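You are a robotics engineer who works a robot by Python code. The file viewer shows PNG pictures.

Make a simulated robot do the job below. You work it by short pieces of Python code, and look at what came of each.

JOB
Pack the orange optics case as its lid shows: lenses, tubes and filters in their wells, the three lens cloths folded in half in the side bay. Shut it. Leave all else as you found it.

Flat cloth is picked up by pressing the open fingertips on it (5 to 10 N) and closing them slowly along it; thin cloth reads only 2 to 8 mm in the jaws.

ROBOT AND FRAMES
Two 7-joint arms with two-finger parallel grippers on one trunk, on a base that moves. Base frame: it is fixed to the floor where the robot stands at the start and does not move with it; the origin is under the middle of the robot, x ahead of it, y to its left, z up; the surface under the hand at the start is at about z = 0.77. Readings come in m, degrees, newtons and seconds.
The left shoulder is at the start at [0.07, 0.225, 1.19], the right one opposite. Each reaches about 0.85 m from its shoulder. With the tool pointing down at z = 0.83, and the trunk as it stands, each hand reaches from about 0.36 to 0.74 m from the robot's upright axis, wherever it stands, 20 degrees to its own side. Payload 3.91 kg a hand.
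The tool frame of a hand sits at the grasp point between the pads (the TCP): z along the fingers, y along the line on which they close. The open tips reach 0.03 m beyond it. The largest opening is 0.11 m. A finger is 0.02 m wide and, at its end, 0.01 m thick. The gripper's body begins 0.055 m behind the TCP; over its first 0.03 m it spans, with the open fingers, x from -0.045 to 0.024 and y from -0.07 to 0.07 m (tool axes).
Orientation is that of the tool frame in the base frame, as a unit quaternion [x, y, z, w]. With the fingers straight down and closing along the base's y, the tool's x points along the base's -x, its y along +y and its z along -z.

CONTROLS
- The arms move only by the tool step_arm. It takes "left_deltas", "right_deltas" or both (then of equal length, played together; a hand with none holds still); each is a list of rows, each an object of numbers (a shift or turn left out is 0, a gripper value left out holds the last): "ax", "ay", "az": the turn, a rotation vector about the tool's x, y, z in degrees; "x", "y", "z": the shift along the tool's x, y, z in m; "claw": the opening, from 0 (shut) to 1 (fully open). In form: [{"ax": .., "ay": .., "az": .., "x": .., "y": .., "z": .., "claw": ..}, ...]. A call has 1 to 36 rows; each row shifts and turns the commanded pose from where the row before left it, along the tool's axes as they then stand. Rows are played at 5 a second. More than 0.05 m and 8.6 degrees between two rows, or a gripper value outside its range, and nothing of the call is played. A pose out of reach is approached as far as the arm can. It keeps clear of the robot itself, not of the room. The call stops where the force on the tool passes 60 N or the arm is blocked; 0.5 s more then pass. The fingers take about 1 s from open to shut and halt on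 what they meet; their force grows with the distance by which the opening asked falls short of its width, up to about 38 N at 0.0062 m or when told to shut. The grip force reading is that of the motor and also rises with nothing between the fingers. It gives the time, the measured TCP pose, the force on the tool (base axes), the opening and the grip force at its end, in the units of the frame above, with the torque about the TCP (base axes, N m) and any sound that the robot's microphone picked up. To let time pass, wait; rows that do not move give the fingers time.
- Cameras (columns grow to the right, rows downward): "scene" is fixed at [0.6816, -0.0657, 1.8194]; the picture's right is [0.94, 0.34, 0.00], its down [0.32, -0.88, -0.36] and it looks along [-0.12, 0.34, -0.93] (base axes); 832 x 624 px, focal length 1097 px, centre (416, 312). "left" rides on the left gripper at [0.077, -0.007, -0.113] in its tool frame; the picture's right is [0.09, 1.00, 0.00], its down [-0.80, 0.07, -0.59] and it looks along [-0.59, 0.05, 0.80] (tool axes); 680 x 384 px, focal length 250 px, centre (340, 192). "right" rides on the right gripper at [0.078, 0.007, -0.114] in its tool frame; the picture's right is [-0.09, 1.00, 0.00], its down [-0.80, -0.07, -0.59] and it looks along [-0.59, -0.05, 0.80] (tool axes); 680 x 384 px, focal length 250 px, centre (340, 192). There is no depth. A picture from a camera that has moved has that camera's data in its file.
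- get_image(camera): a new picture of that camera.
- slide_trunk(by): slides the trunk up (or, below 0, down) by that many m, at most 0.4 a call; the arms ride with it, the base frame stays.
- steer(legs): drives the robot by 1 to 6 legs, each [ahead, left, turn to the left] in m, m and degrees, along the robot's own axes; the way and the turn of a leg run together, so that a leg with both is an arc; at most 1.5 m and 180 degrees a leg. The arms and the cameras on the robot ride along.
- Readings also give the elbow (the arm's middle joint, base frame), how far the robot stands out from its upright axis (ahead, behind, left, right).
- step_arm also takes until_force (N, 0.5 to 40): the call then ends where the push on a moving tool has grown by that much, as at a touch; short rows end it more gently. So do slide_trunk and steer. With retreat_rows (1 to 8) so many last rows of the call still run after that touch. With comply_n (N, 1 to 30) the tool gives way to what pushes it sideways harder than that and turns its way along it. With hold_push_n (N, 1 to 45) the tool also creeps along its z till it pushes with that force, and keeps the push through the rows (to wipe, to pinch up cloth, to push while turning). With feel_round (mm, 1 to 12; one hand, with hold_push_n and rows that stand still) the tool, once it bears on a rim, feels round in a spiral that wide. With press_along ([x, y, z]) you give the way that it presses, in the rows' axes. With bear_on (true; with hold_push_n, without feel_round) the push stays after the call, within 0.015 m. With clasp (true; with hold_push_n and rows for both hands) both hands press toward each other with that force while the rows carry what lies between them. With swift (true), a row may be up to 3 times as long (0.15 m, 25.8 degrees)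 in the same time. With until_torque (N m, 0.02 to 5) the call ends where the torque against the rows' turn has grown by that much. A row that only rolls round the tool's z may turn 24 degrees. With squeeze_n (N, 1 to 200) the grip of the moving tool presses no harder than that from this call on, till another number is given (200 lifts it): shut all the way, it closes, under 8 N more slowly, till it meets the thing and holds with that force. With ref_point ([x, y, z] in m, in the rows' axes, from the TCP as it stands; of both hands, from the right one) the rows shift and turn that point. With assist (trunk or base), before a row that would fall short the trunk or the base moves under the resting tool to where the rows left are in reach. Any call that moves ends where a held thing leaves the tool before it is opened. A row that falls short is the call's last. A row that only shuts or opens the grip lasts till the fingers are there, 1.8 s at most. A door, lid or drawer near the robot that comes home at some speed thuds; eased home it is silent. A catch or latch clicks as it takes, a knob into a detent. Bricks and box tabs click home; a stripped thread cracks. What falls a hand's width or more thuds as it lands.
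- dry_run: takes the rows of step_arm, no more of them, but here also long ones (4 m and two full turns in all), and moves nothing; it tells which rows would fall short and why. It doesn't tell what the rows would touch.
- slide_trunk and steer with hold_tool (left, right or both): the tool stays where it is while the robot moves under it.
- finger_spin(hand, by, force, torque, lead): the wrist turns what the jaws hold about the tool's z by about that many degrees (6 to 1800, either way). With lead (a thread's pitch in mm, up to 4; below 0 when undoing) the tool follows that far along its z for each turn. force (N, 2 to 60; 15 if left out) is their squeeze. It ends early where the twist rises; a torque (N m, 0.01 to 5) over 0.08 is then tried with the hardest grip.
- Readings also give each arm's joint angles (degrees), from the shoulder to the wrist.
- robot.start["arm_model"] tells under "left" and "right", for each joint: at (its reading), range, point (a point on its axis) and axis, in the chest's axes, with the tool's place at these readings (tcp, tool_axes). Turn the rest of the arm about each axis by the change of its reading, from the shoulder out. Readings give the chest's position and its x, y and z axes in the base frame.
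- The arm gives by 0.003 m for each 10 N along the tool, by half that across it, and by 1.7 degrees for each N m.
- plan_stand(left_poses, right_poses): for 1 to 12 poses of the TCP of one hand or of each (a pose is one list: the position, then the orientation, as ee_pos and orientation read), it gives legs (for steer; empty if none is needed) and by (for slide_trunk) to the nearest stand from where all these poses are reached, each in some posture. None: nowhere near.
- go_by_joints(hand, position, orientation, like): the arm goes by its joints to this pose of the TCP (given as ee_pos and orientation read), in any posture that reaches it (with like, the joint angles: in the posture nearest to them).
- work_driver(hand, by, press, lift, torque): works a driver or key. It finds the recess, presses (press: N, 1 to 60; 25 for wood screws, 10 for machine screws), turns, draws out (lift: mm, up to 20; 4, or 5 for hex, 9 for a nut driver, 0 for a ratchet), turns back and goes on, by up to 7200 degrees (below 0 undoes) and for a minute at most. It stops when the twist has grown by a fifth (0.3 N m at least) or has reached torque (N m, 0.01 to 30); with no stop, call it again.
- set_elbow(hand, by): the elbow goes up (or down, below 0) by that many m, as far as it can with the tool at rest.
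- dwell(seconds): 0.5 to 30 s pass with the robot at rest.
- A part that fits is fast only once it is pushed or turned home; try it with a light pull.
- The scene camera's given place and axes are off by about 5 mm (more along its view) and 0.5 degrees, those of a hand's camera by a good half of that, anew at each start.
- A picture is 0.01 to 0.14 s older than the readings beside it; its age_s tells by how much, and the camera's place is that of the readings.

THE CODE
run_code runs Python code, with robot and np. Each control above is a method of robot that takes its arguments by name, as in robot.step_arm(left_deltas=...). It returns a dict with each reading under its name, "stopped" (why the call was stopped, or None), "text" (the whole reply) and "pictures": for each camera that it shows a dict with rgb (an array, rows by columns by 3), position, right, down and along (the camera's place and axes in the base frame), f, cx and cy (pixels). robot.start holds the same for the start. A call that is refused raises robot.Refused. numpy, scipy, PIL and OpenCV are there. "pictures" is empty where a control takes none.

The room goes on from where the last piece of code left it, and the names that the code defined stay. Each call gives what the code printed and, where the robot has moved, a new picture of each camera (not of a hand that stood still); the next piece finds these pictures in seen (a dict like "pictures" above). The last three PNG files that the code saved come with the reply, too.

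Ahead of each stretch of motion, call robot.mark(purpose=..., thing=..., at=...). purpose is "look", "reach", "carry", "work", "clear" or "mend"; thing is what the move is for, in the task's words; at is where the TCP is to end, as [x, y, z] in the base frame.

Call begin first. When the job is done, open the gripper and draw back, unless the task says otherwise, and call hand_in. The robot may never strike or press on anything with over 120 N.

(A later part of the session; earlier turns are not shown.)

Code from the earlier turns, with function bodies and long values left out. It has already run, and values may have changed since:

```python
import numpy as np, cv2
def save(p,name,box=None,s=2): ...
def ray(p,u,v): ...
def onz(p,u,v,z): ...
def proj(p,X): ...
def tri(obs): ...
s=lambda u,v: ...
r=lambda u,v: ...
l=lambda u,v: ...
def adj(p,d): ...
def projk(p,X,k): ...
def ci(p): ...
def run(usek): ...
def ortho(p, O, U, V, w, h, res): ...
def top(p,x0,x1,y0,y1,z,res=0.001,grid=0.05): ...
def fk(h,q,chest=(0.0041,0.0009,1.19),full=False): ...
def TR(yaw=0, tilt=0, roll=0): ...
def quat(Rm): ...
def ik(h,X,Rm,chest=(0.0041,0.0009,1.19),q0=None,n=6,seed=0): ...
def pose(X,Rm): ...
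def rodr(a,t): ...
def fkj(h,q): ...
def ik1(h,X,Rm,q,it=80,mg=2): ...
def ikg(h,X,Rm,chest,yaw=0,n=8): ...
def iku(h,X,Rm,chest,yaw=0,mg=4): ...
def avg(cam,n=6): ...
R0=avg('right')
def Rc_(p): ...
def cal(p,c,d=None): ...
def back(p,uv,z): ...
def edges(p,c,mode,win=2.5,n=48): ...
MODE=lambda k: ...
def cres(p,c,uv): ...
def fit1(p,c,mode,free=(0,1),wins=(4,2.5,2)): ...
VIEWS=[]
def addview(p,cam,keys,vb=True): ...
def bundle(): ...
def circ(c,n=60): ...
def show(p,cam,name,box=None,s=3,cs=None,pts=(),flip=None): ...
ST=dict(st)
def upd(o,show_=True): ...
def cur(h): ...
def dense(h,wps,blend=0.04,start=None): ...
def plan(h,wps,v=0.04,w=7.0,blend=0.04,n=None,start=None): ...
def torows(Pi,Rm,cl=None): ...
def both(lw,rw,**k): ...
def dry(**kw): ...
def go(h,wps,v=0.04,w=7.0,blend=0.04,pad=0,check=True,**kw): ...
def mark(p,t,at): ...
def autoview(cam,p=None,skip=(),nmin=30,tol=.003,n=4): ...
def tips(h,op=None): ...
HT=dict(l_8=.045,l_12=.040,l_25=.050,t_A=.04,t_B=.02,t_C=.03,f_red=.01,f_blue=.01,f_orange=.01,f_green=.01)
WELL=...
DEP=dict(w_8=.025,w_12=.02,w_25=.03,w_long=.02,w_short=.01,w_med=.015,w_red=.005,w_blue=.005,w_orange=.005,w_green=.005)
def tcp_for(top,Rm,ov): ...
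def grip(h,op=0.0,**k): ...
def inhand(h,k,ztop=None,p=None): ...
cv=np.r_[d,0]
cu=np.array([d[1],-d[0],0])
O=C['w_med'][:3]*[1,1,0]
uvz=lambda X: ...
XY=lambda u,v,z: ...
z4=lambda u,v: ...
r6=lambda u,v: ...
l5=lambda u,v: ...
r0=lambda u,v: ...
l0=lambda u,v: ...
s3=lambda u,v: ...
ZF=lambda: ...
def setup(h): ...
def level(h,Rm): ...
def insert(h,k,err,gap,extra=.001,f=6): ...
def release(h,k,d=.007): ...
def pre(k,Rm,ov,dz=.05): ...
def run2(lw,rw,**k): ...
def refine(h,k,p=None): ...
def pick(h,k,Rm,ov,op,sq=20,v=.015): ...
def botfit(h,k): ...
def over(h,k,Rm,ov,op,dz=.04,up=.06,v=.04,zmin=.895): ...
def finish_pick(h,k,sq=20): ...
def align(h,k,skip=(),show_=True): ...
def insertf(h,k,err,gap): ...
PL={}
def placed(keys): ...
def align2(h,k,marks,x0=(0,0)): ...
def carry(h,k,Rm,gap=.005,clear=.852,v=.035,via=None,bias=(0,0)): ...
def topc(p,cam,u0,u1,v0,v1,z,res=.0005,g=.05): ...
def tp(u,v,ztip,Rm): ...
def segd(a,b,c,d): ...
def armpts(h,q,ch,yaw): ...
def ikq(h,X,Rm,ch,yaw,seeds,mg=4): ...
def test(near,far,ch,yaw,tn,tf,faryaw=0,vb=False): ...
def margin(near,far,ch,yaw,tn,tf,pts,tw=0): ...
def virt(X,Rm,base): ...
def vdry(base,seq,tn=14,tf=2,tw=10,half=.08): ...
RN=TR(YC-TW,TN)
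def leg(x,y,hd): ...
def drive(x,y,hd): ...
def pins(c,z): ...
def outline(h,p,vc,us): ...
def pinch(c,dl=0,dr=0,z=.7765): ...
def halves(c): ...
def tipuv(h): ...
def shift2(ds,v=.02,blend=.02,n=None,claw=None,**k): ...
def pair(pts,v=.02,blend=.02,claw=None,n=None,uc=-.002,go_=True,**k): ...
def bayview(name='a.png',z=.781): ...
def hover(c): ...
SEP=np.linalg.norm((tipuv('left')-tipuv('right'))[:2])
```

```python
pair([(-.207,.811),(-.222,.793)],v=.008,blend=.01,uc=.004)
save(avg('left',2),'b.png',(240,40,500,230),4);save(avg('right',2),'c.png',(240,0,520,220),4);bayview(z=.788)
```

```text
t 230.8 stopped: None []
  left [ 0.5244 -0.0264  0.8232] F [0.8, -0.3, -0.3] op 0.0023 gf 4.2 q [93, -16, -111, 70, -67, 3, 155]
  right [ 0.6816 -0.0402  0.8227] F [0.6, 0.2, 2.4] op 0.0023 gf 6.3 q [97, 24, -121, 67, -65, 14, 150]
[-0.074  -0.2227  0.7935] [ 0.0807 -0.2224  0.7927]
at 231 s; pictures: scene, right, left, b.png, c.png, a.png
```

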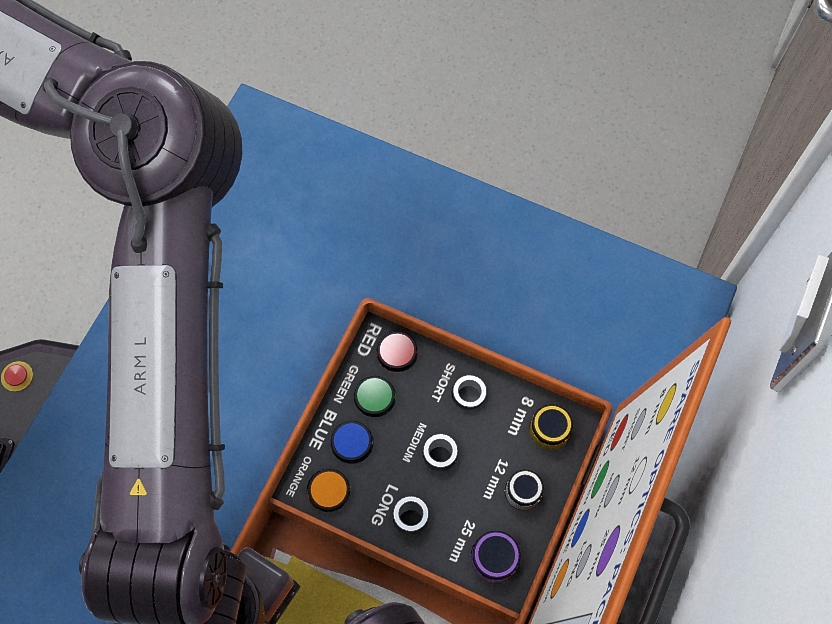

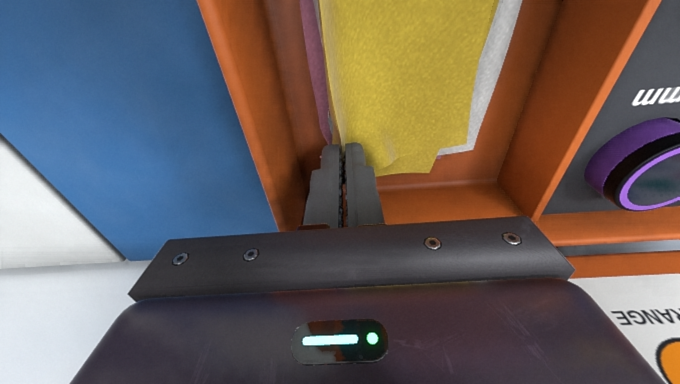

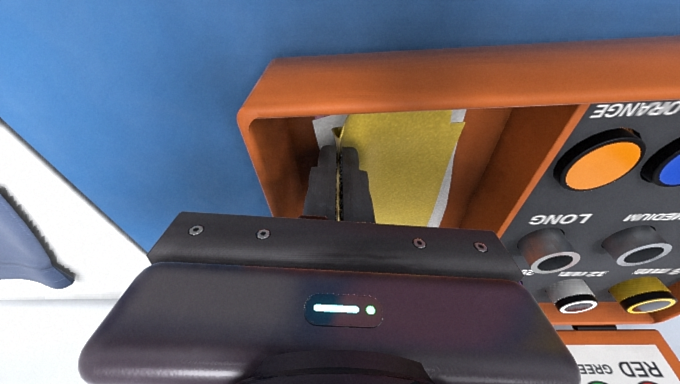

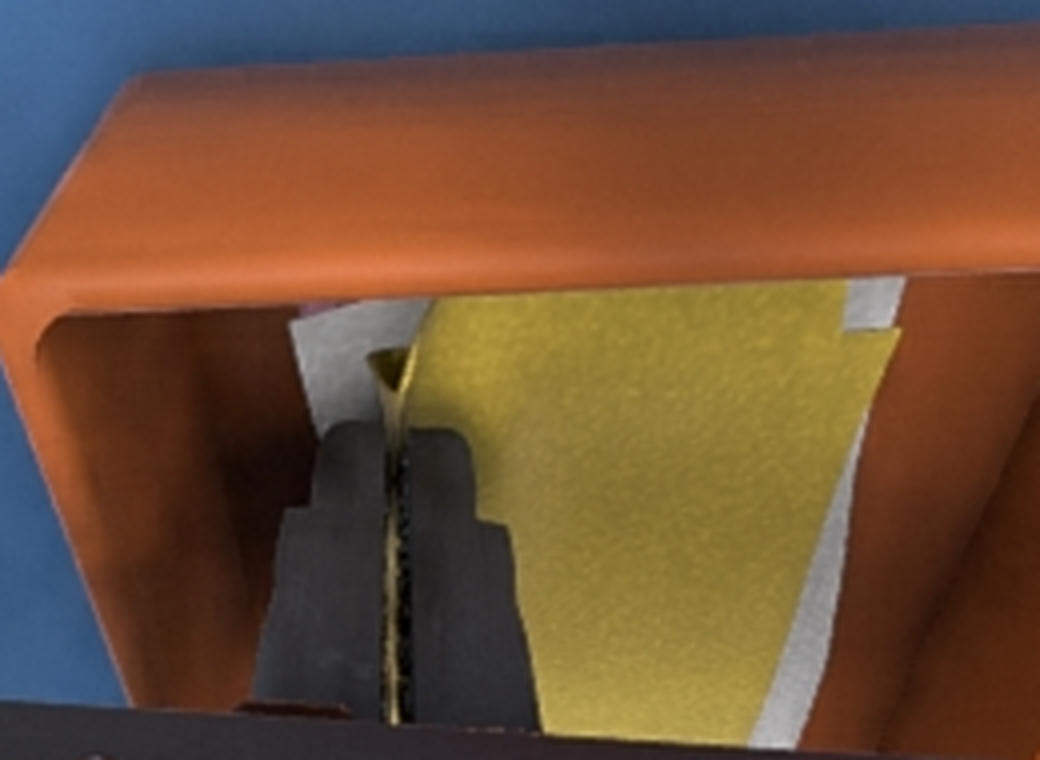

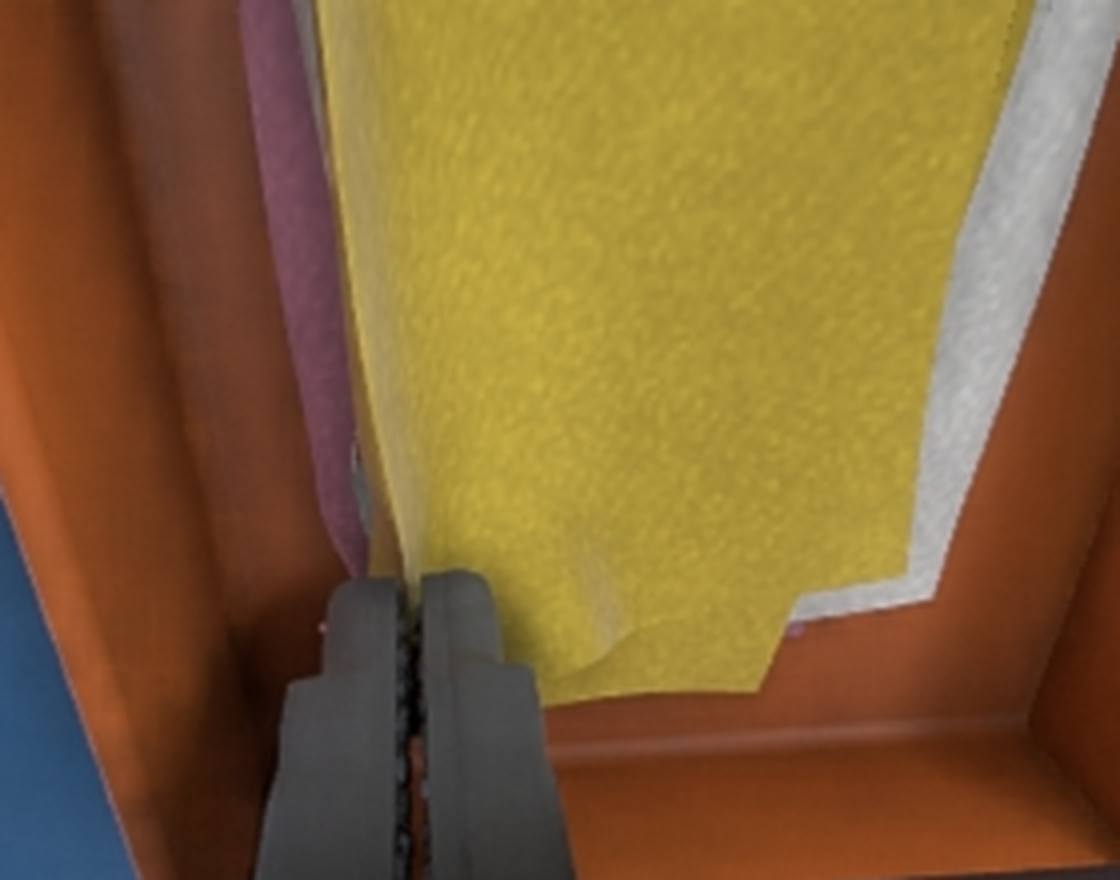

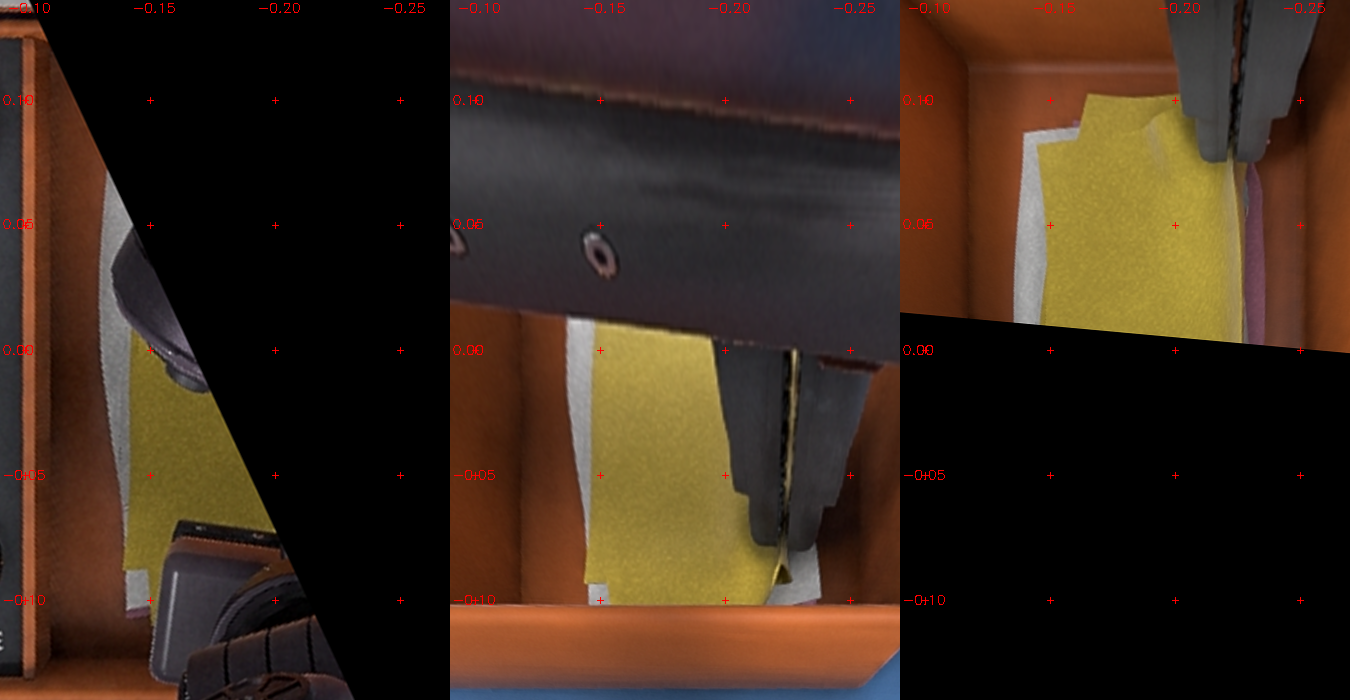

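```python
mark('clear','yellow lens cloth',cur('left')[0]+[0,0,.11])
r_=[{'claw':.015/.11}];upd(robot.step_arm(left_deltas=r_,right_deltas=r_))
shift2([(0,-.001,.03),(0,.02,.105)],v=.018)
bayview(z=.788)
save(avg('left',4),'b.png',(280,30,450,230),5);save(avg('right',4),'c.png',(270,0,460,160),5)
```

```text
t 231.5 stopped: None []
  left [ 0.5253 -0.0263  0.8223] F [0.4, -0.3, -0.4] op 0.0152 gf 0.1 q [93, -17, -111, 69, -67, 3, 155]
  right [ 0.682  -0.0401  0.8232] F [0.4, 2.5, 3.5] op 0.0152 gf 0.1 q [97, 24, -120, 67, -65, 14, 150]
t 233.7 stopped: None []
  left [ 0.5267 -0.0061  0.9275] F [0.8, 0.0, 0.9] op 0.0152 gf 0.1 q [105, -10, -103, 78, -74, 10, 157]
  right [ 0.6833 -0.02    0.9282] F [1.0, 1.2, 1.1] op 0.0152 gf 0.1 q [107, 23, -117, 69, -75, 20, 151]
at 234 s; pictures: scene, right, left, a.png, b.png, c.png
```

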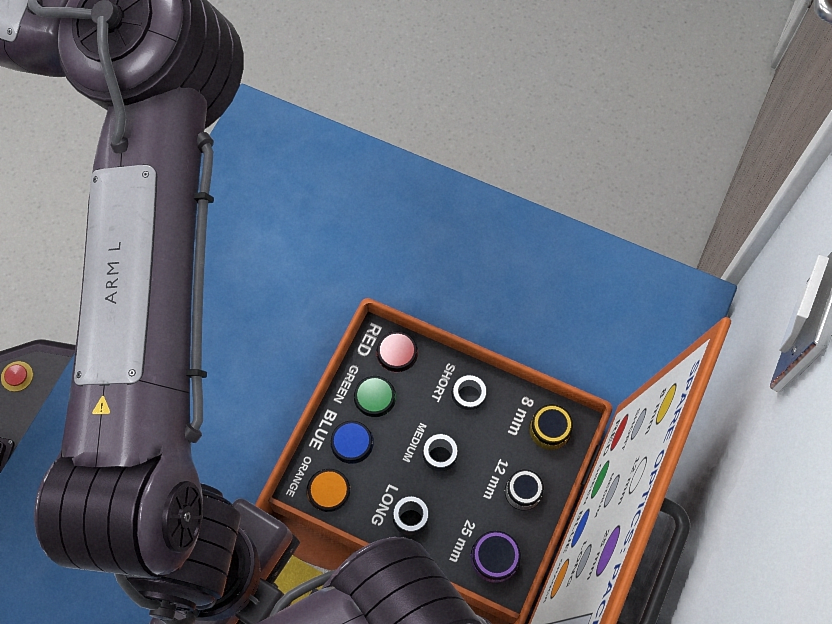

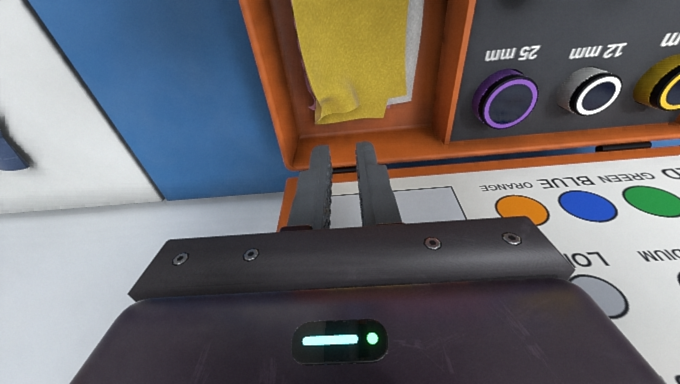

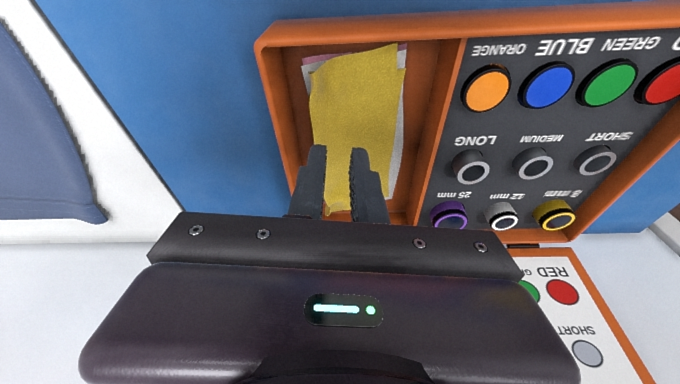

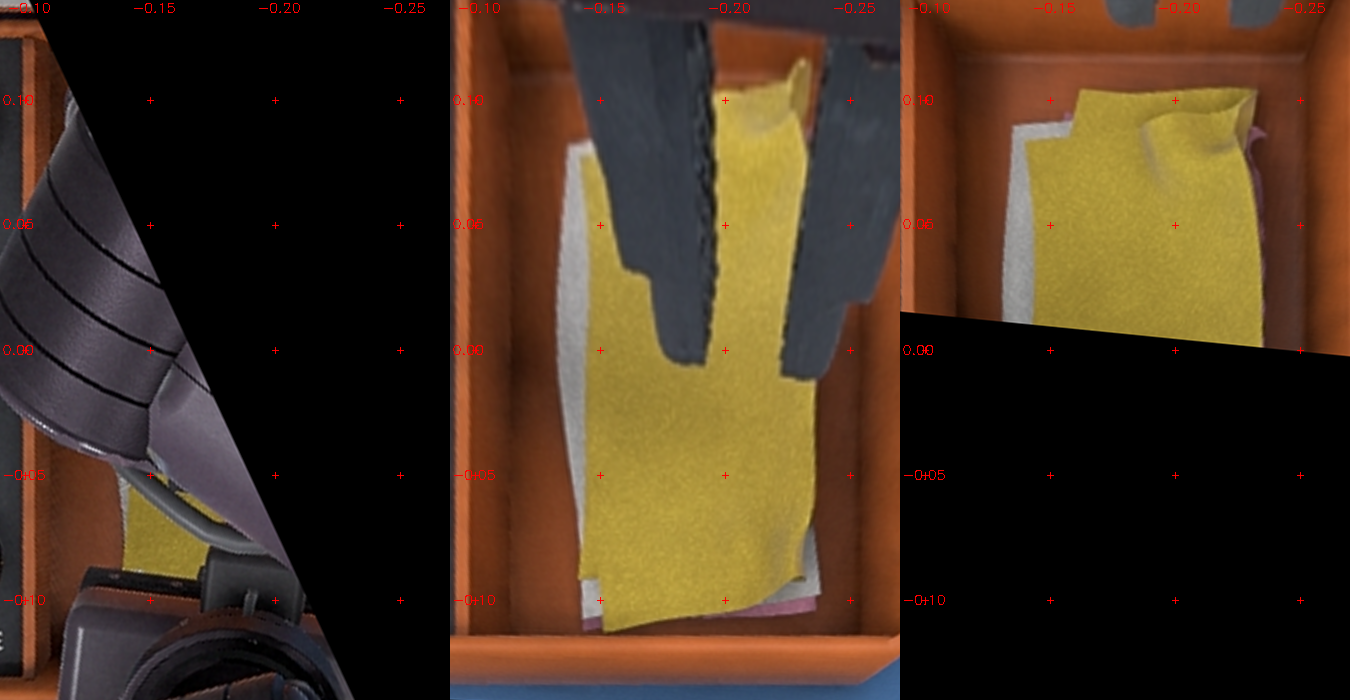

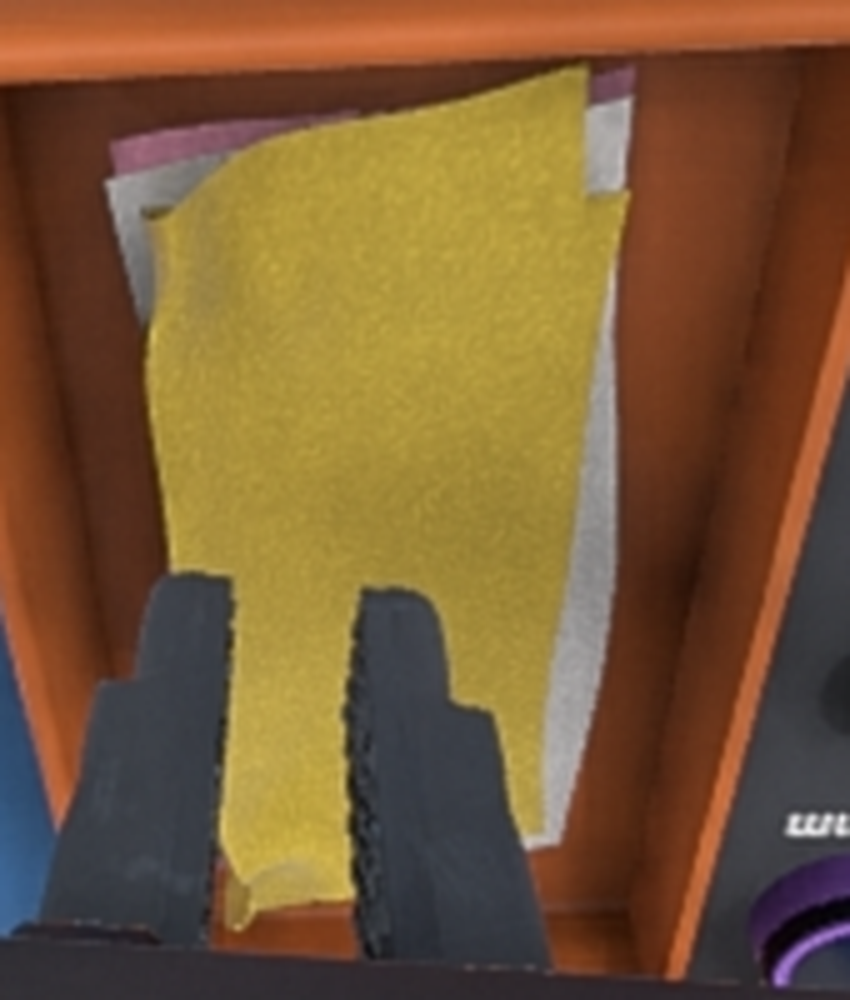

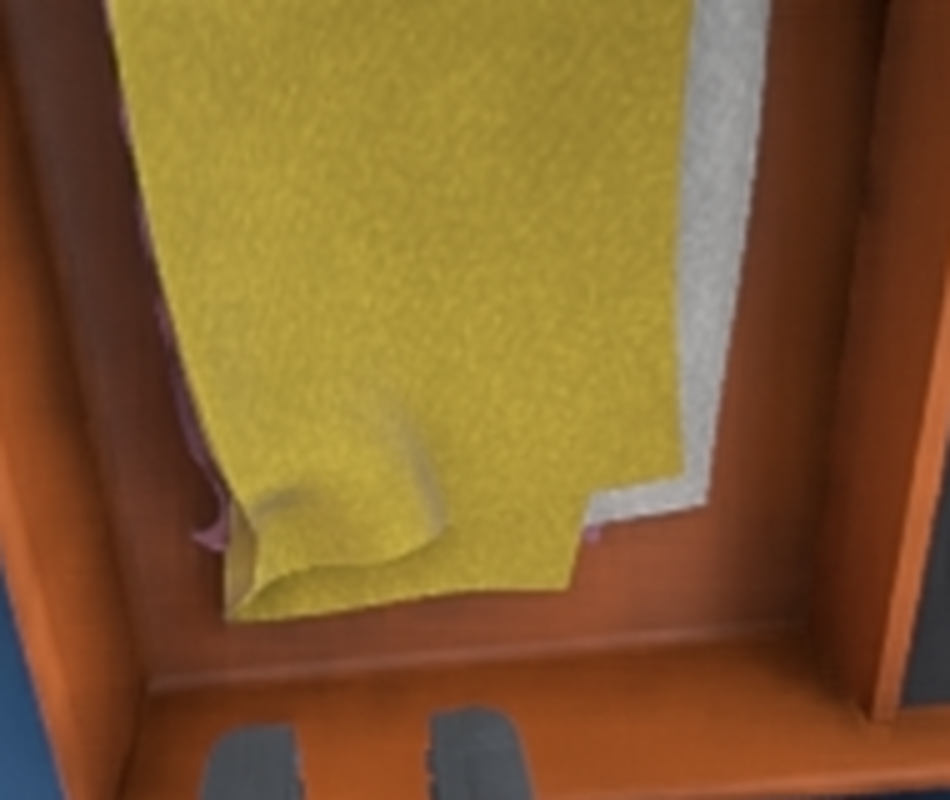

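```python
ps=avg('scene',8);im=ps['rgb'][290:624,520:800].astype(float);im=(255*(im/255)**.7).astype(np.uint8);save(im,'a.png',s=4)
Sq=cal(ps,'scene')
for nm,(u,v) in dict(bar0=(662,502),bar1=(686,518),bar2=(657,620),lidtop_out=(731,320),lidtop_in=(724,318),lidmid_out=(660,503)).items():
    print(nm,[uvz(onz(Sq,u,v,z)).tolist() for z in(.772,.85,.95,1.0,1.05,1.095)])
placed(list(WELL))
pl=avg('left',4);pr=avg('right',4)
for h,p in(('left',pl),('right',pr)):
    q=cal(p,h)
    for k in WELL:
        u=proj(q,PL[k][:3])
        if 0<u[0]<680 and 0<u[1]<215:
            c,uv,e=fit1(q,PL[k],MODE(k),free=(0,1,3),wins=(4,2.5,2))
            if len(uv)>35:
                X,_=tri([(Sq,*proj(Sq,PL[k][:3])),(q,*proj(q,c[:3]))]);print(h,k,'top above foam mm',round((X[2]-ZF())*1000,1),'expected',round((HT[k]-DEP[WELL[k]])*1000,1))
save(VIEWS[4][1],'b.png',(0,150,330,320),5)
```

```text
bar0 [[0.21, 0.058, 0.772], [0.2005, 0.0353, 0.85], [0.1882, 0.0063, 0.95], [0.1821, -0.0082, 1.0], [0.176, -0.0227, 1.05], [0.1705, -0.0357, 1.095]]
bar1 [[0.2362, 0.0531, 0.772], [0.2248, 0.0309, 0.85], [0.21, 0.0023, 0.95], [0.2027, -0.0119, 1.0], [0.1953, -0.0262, 1.05], [0.1887, -0.0391, 1.095]]
bar2 [[0.2439, -0.0478, 0.772], [0.2318, -0.0626, 0.85], [0.2164, -0.0815, 0.95], [0.2087, -0.091, 1.0], [0.2009, -0.1004, 1.05], [0.194, -0.1089, 1.095]]
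lidtop_out [[0.2092, 0.2657, 0.772], [0.1998, 0.2276, 0.85], [0.1876, 0.1788, 0.95], [0.1816, 0.1544, 1.0], [0.1755, 0.13, 1.05], [0.17, 0.1081, 1.095]]
lidtop_in [[0.202, 0.2647, 0.772], [0.1931, 0.2267, 0.85], [0.1816, 0.178, 0.95], [0.1759, 0.1537, 1.0], [0.1702, 0.1293, 1.05], [0.165, 0.1074, 1.095]]
lidmid_out [[0.2086, 0.0562, 0.772], [0.1992, 0.0337, 0.85], [0.1871, 0.0049, 0.95], [0.181, -0.0095, 1.0], [0.175, -0.0239, 1.05], [0.1696, -0.0369, 1.095]]
placed l_8 off well [-0.16  0.4 ] 48 0.13
placed l_12 off well [0.17 0.41] 48 0.11
placed l_25 off well [ 0.06 -0.94] 48 0.12
placed t_A off well [ 0.38 -0.05] 48 0.12
placed t_B off well [ 0.85 -0.29] 48 0.12
placed t_C off well [ 0.03 -0.19] 48 0.13
placed f_red off well [-0.52  0.91] 48 0.13
placed f_blue off well [-0.72  0.68] 48 0.12
placed f_orange off well [ 0.76 -0.  ] 48 0.1
placed f_green off well [-0.66  0.38] 48 0.14
left t_A top above foam mm 18.8 expected 20.0
left t_B top above foam mm 8.8 expected 10.0
left t_C top above foam mm 13.7 expected 15.0
left f_blue top above foam mm 4.6 expected 5.0
left f_orange top above foam mm 4.7 expected 5.0
left f_green top above foam mm 4.6 expected 5.0
right l_12 top above foam mm 20.5 expected 20.0
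right l_25 top above foam mm 20.7 expected 20.0
at 234 s; pictures: a.png, b.png
```

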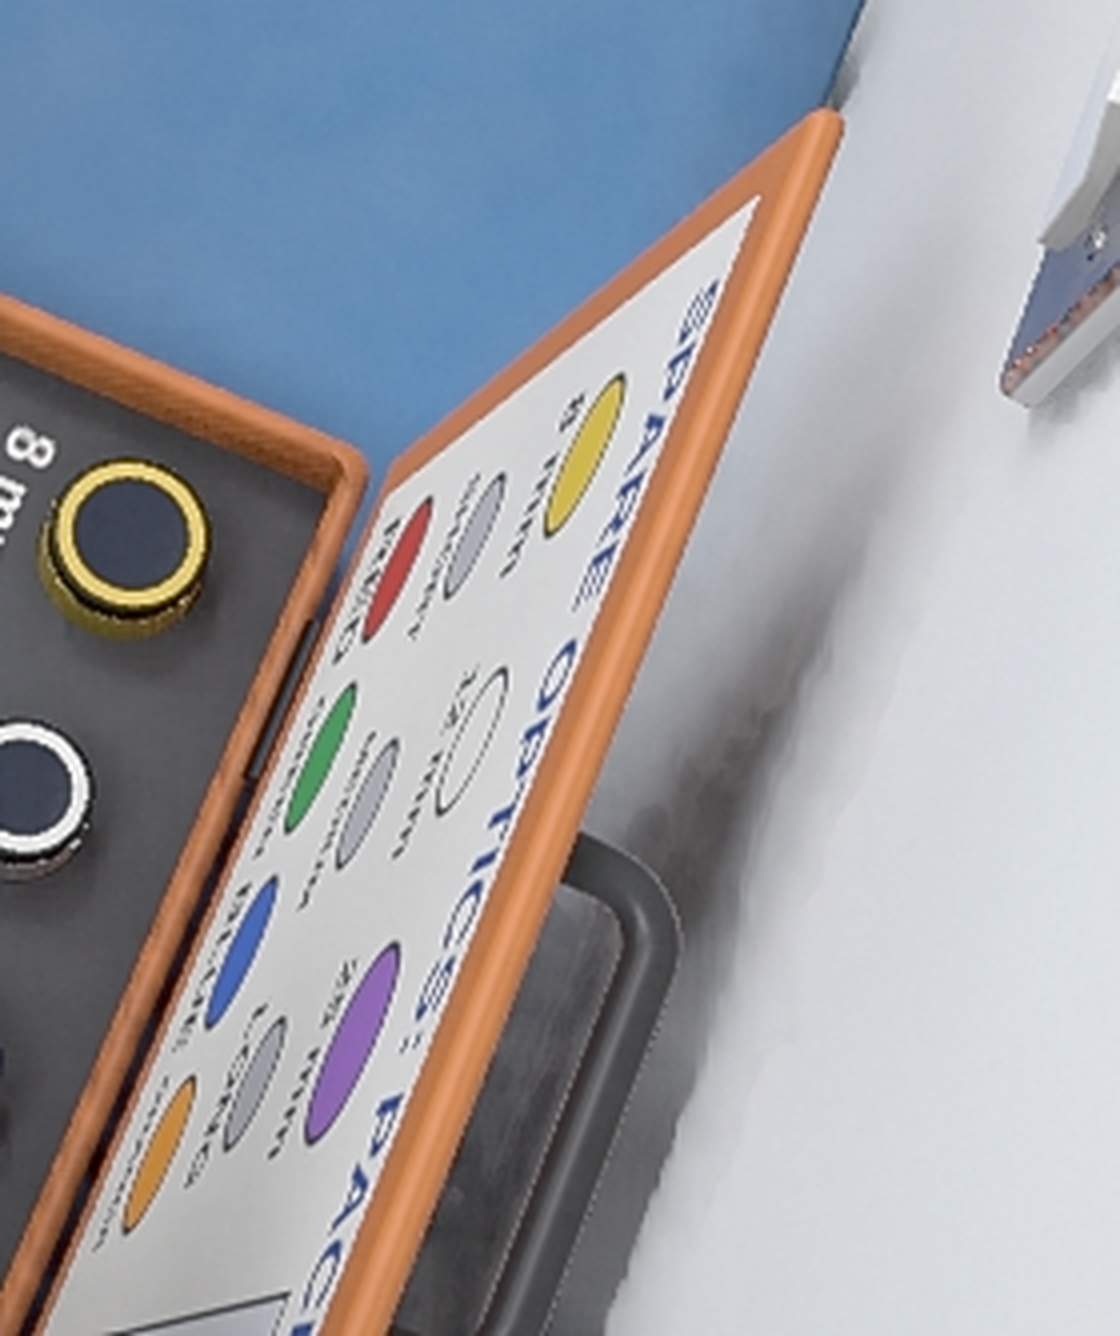

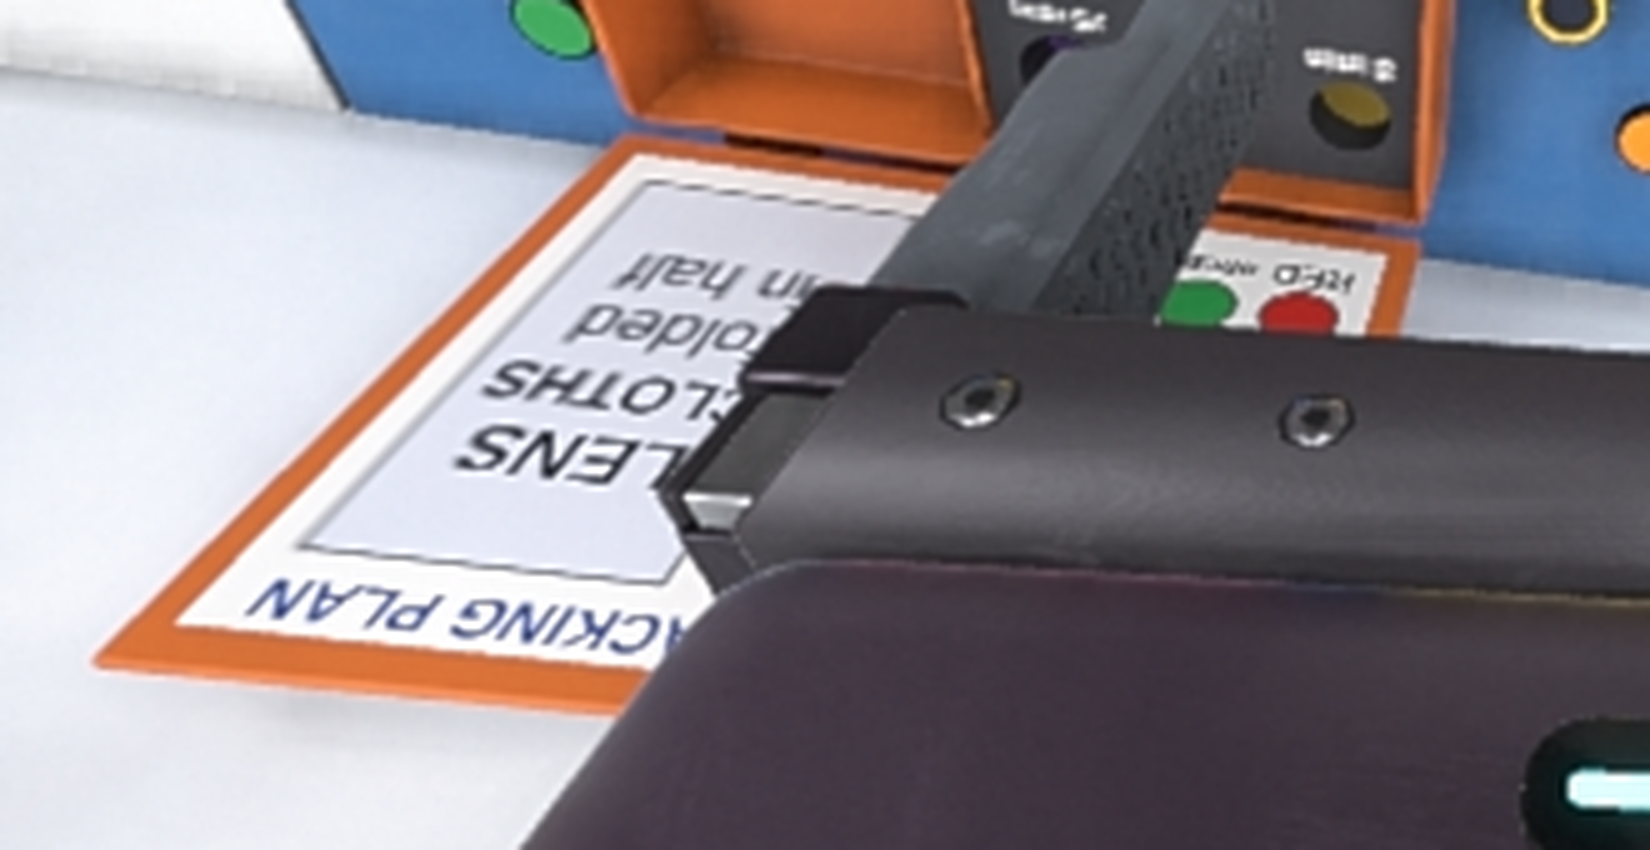

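```python
ez=np.array([0,0,1.])
HU,HZ,RL=.131,.8375,.2605;VL=.05
def RLid(tau):
    t=np.radians(tau);f=np.sin(t)*cu-np.cos(t)*ez;return np.c_[cv,np.cross(f,cv),f]
def cage(phi,tau,d,e):
    p_=np.radians(phi);E=XY(HU-RL*np.cos(p_)+.003*np.sin(p_),VL,HZ+RL*np.sin(p_)+.003*np.cos(p_));Rm=RLid(tau)
    return E+Rm[:,2]*(d-.03)+Rm[:,1]*e,Rm
q0=np.array(ST['left_joint angles'],float);ch=np.array(ST['chest position']);yw=ST['robot x, y, heading'][2]
for phi,tau,d in((97.6,38,-.04),(97.6,38,.015),(75,40,.015),(50,44,.015),(25,49,.015),(2,52,.005)):
    X,Rm=cage(phi,tau,d,0);e,q0=ikq('left',X,Rm,ch,yw,[q0,[112,15,-118,85,-65,20,60]]);print(phi,np.round(X,3),round(e*1e3,1),np.round(q0).astype(int).tolist())
Xp,Rp=cage(97.6,38,-.035,-.007)
lw=[(XY(-.07,-.10,1.02),TR(-35,12),.032),(XY(.02,.04,1.16),Rp,.032),(Xp,Rp,.032)]
rw=[(XY(.04,-.30,.97),TR(15,2),None),(XY(-.10,-.43,.97),TR(55,10),.06)]
kw=both(lw,rw,v=.04,blend=.05);print(len(kw['left_deltas']));dry(**kw)
P=[cur('left')]+[(a,b) for a,b,c in lw]+[cage(97.6,38,.015,-.007)]+[cage(p_,np.interp(p_,[0,97.6],[52,38]),.015,0) for p_ in np.linspace(90,3,10)]
Pr=[cur('right')]+[(a,b) for a,b,c in rw];Pr+=[Pr[-1]]*(len(P)-len(Pr))
o=dry(left_deltas=torows([a for a,b in P],[b for a,b in P]),right_deltas=torows([a for a,b in Pr],[b for a,b in Pr]))
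# wall: where the table's back edge meets it
print(uvz(onz(Sq,736,287,.7715)),[uvz(onz(Sq,772,388,z)).tolist() for z in(1.1,1.2,1.3)])
```

```text
97.6 [0.75  0.227 1.15 ] 0.0 [128, 10, -125, 65, -50, 20, 49]
97.6 [0.784 0.224 1.107] 0.0 [121, 5, -127, 56, -47, 20, 48]
75 [0.682 0.233 1.101] 0.0 [130, 23, -123, 91, -49, 4, 57]
50 [0.581 0.242 1.05 ] 0.1 [134, 37, -125, 120, -48, -13, 65]
25 [0.511 0.248 0.96 ] 0.1 [126, 42, -134, 135, -39, -39, 62]
2 [0.477 0.251 0.865] 0.2 [102, 50, -143, 133, 2, -57, 21]
18
right hand would fall short: row 17, 18 (row 17: joint 3, 5 at its end (1 is at the shoulder); short by 0.013 m and 3.0 degrees; another posture of the arm reaches the last pose; with assist the robot looks for a place from which the rows are in reach)
right hand would fall short: row 2, 3, 4, 5, 6, 7, 8, 9, 10, 11, 12, 13, 14 (row 2: joint 3, 5 at its end (1 is at the shoulder); short by 0.019 m and 4.0 degrees; another posture of the arm reaches the last pose; with assist the robot looks for a place from which the rows are in reach)
[0.2021 0.3033 0.7715] [[0.2115, 0.0696, 1.1], [0.1935, 0.0258, 1.2], [0.1755, -0.018, 1.3]]
at 234 s; pictures: scene
```

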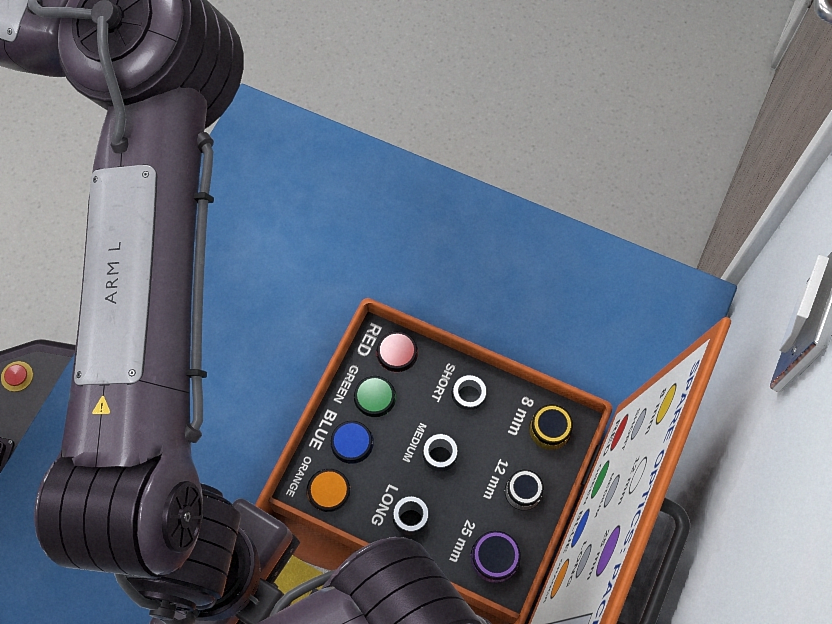

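```python
def onu(q,u,v,uu):o_,d_=ray(q,u,v);return uvz(o_+d_*((uu-(o_-O)@cu)/(d_@cu)))
for uu in(.195,.205):print(uu,'scene',onu(Sq,772,388,uu),onu(Sq,781,320,uu),onu(Sq,822,256,uu),'right',onu(cal(R0,'right'),622,333,uu))
VL=.012;T0,T1=45,50;W0=.036
def pts_hand(X,Rm,w):
    return [X+Rm@np.array([x,y,z]) for x,y,z in[(s_*.01,w/2+.0105,.03) for s_ in(1,-1)]+[(s_*.024,.07,-.055) for s_ in(1,-1)]+[(.024,.07,-.11)]]
X,Rm=cage(97.6,T0,.015,-.009);print([uvz(a).tolist() for a in pts_hand(X,Rm,W0)])
Xp,Rp=cage(97.6,T0,-.03,-.009)
lw=[(XY(-.07,-.11,1.02),TR(-35,12),W0),(XY(.03,.0,1.16),Rp,W0),(Xp,Rp,W0)]
rw=[(XY(.04,-.29,.96),TR(10,2),None),(XY(-.06,-.39,.95),TR(35,8),.06)]
kw=both(lw,rw,v=.04,blend=.05);print(len(kw['left_deltas']));dry(**kw)
P=[cur('left')]+[(a,b) for a,b,c in lw]+[cage(97.6,T0,.015,-.009)]+[cage(p_,np.interp(p_,[0,97.6],[T1,T0]),.015,0) for p_ in np.linspace(90,3,10)]+[cage(-3,T1,0,0),cage(-3,T1,-.06,0)]
Pr=[cur('right')]+[(a,b) for a,b,c in rw];Pr+=[Pr[-1]]*(len(P)-len(Pr))
o=dry(left_deltas=torows([a for a,b in P],[b for a,b in P]),right_deltas=torows([a for a,b in Pr],[b for a,b in Pr]))
```

```text
0.195 scene [0.195  0.0295 1.1916] [0.195  0.1006 1.1393] [0.195  0.122  1.1995] right [0.195  0.0571 1.1549]
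0.205 scene [0.205  0.0539 1.136 ] [0.205  0.1313 1.0791] [0.205  0.1546 1.1446] right [0.205  0.0677 1.1504]
[[0.1928, 0.022, 1.0985], [0.1928, 0.002, 1.0985], [0.1621, 0.036, 1.1879], [0.1621, -0.012, 1.1879], [0.1232, 0.036, 1.2268]]
18
every row is in reach
every row is in reach
at 234 s; pictures: scene
```

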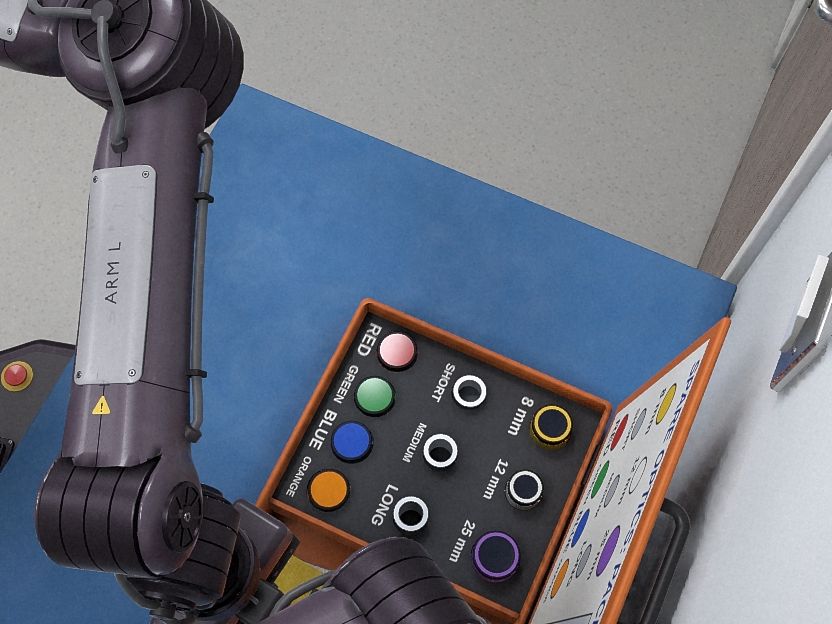

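```python
def clearance(h,wps,blend):
    u,P,Rr,_=dense(h,wps,blend);pts=np.array([[x,y,.03] for x in(-.01,.01) for y in(-.04,.04)]+[[x,y,z] for x in(-.024,.024) for y in(-.07,.07) for z in(-.055,-.11)]+[[-.045,y,z] for y in(-.025,.025) for z in(-.055,-.11)]+[[.1,0,-.113]]);m=9
    for X,Rm in zip(P[::10],Rr.as_matrix()[::10]):
        for a in pts@Rm.T+X:
            uu,vv,zz=uvz(a);lim=.134+(zz-.841)*.1336 if(zz<1.105 and -.27<vv<.115) else .195;m=min(m,lim-uu)
    return m
print(clearance('left',lw,.05),clearance('right',rw,.05))
if min(clearance('left',lw,.05),clearance('right',rw,.05))>.008:
    mark('reach','lid of the optics case',cage(97.6,T0,.015,-.009)[0])
    upd(robot.step_arm(**kw))
    pl=avg('left',4);X,Rm=cur('left')
    Ep=lambda phi,v,n=0:XY(HU-RL*np.cos(np.radians(phi))+n*np.sin(np.radians(phi)),v,HZ+RL*np.sin(np.radians(phi))+n*np.cos(np.radians(phi)))
    show(pl,'left','a.png',(190,0,490,240),5,cs=[],pts=[Ep(97.6,v,n) for v in(-.1,-.05,VL,.05,.1) for n in(0,.006)])
```

```text
0.025900000000000006 0.030071600000000018
t 237.9 stopped: None []
  left [0.7424 0.1913 1.1302] F [0.7, -1.1, 0.7] op 0.0361 gf 0.1 q [128, 13, -121, 76, -47, 6, 56]
  right [ 0.5282 -0.1956  0.9504] F [2.6, 0.7, 2.5] op 0.0597 gf 0.0 q [127, 75, -123, 120, -81, 7, 108]
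at 238 s; pictures: scene, right, left, a.png
```

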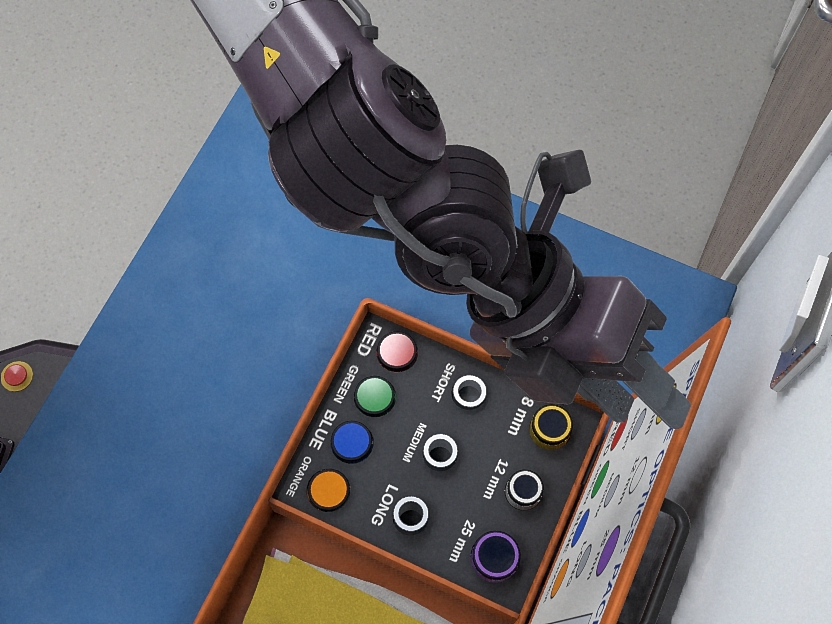

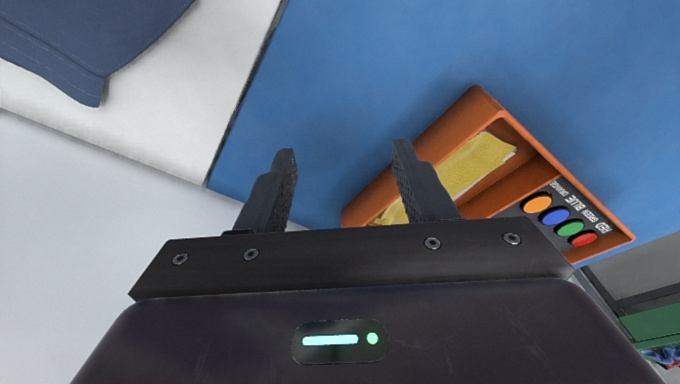

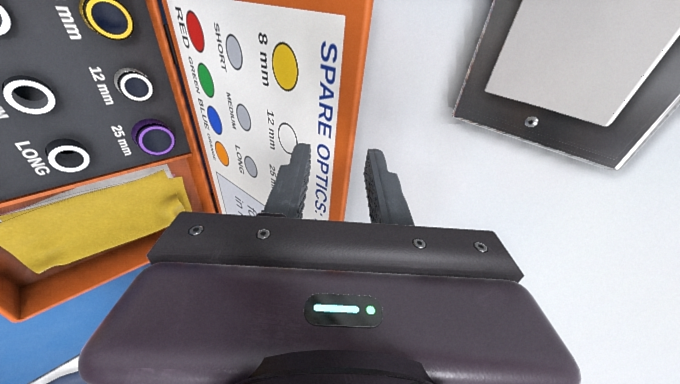

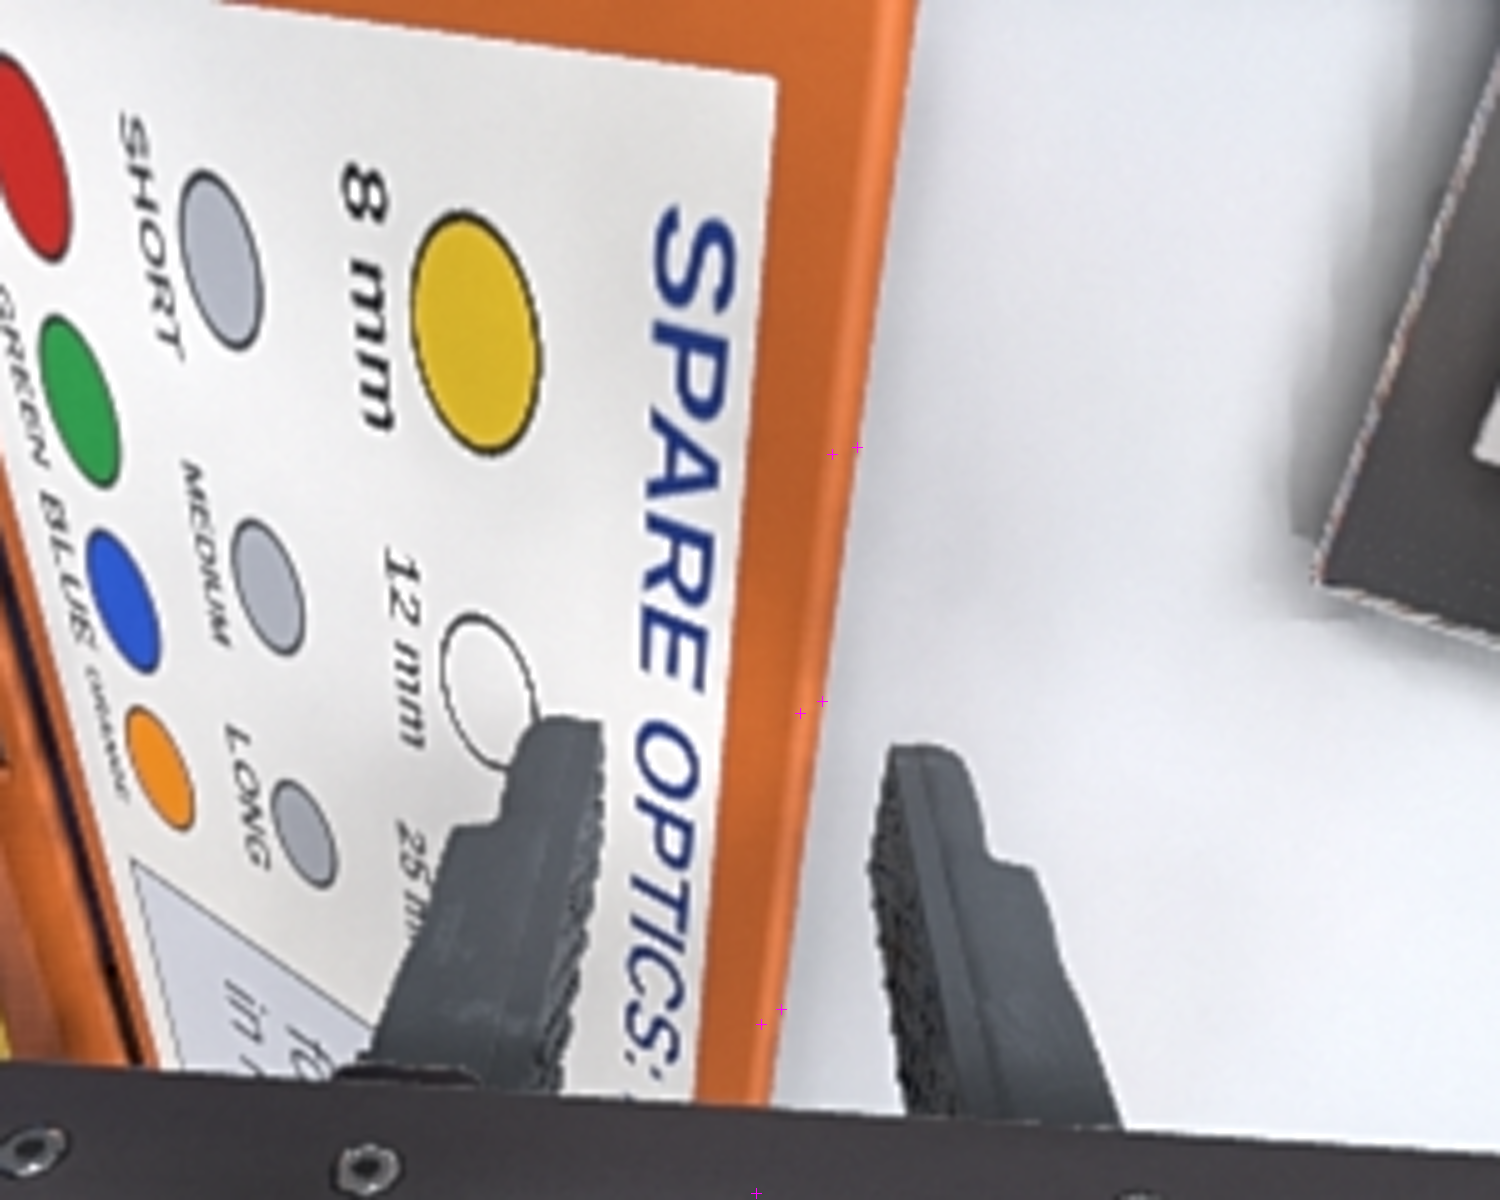

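```python
X,Rm=cage(97.6,T0,.015,-.009)
go('left',[(X,Rm,None)],v=.012)
def arc(ps_,**k):
    P=[cur('left')]+[cage(p_,np.interp(p_,[0,97.6],[T1,T0]),.015,np.interp(p_,[30,60,97.6],[0,-.003,-.009])) for p_ in ps_]
    return upd(robot.step_arm(left_deltas=torows([a for a,b in P],[b for a,b in P]),**k))
if np.linalg.norm(ST['left_wrist_force'])<6:
    mark('work','lid of the optics case',cage(0,T1,0,0)[0])
    arc(np.r_[96.8,95.6,np.arange(94,73,-2.5)],until_force=15)
    save(avg('left',2),'a.png',(190,0,490,240),4)
```

```text
t 239.5 stopped: None []
  left [0.7723 0.1867 1.1   ] F [-0.8, -0.2, -0.3] op 0.0365 gf 0.2 q [122, 8, -123, 68, -44, 5, 54]
  right [ 0.5276 -0.1959  0.9502] F [1.7, 0.9, 1.9] op 0.0597 gf 0.0 q [127, 75, -123, 120, -81, 6, 108]
t 244.1 stopped: None []
  left [0.67   0.1964 1.0952] F [-0.8, -1.7, 0.3] op 0.0361 gf 0.0 q [131, 22, -121, 98, -48, -6, 64]
  right [ 0.528  -0.1958  0.9501] F [2.5, 1.8, 1.7] op 0.0597 gf 0.0 q [127, 75, -123, 120, -81, 7, 108]
at 244 s; pictures: scene, left, a.png
```

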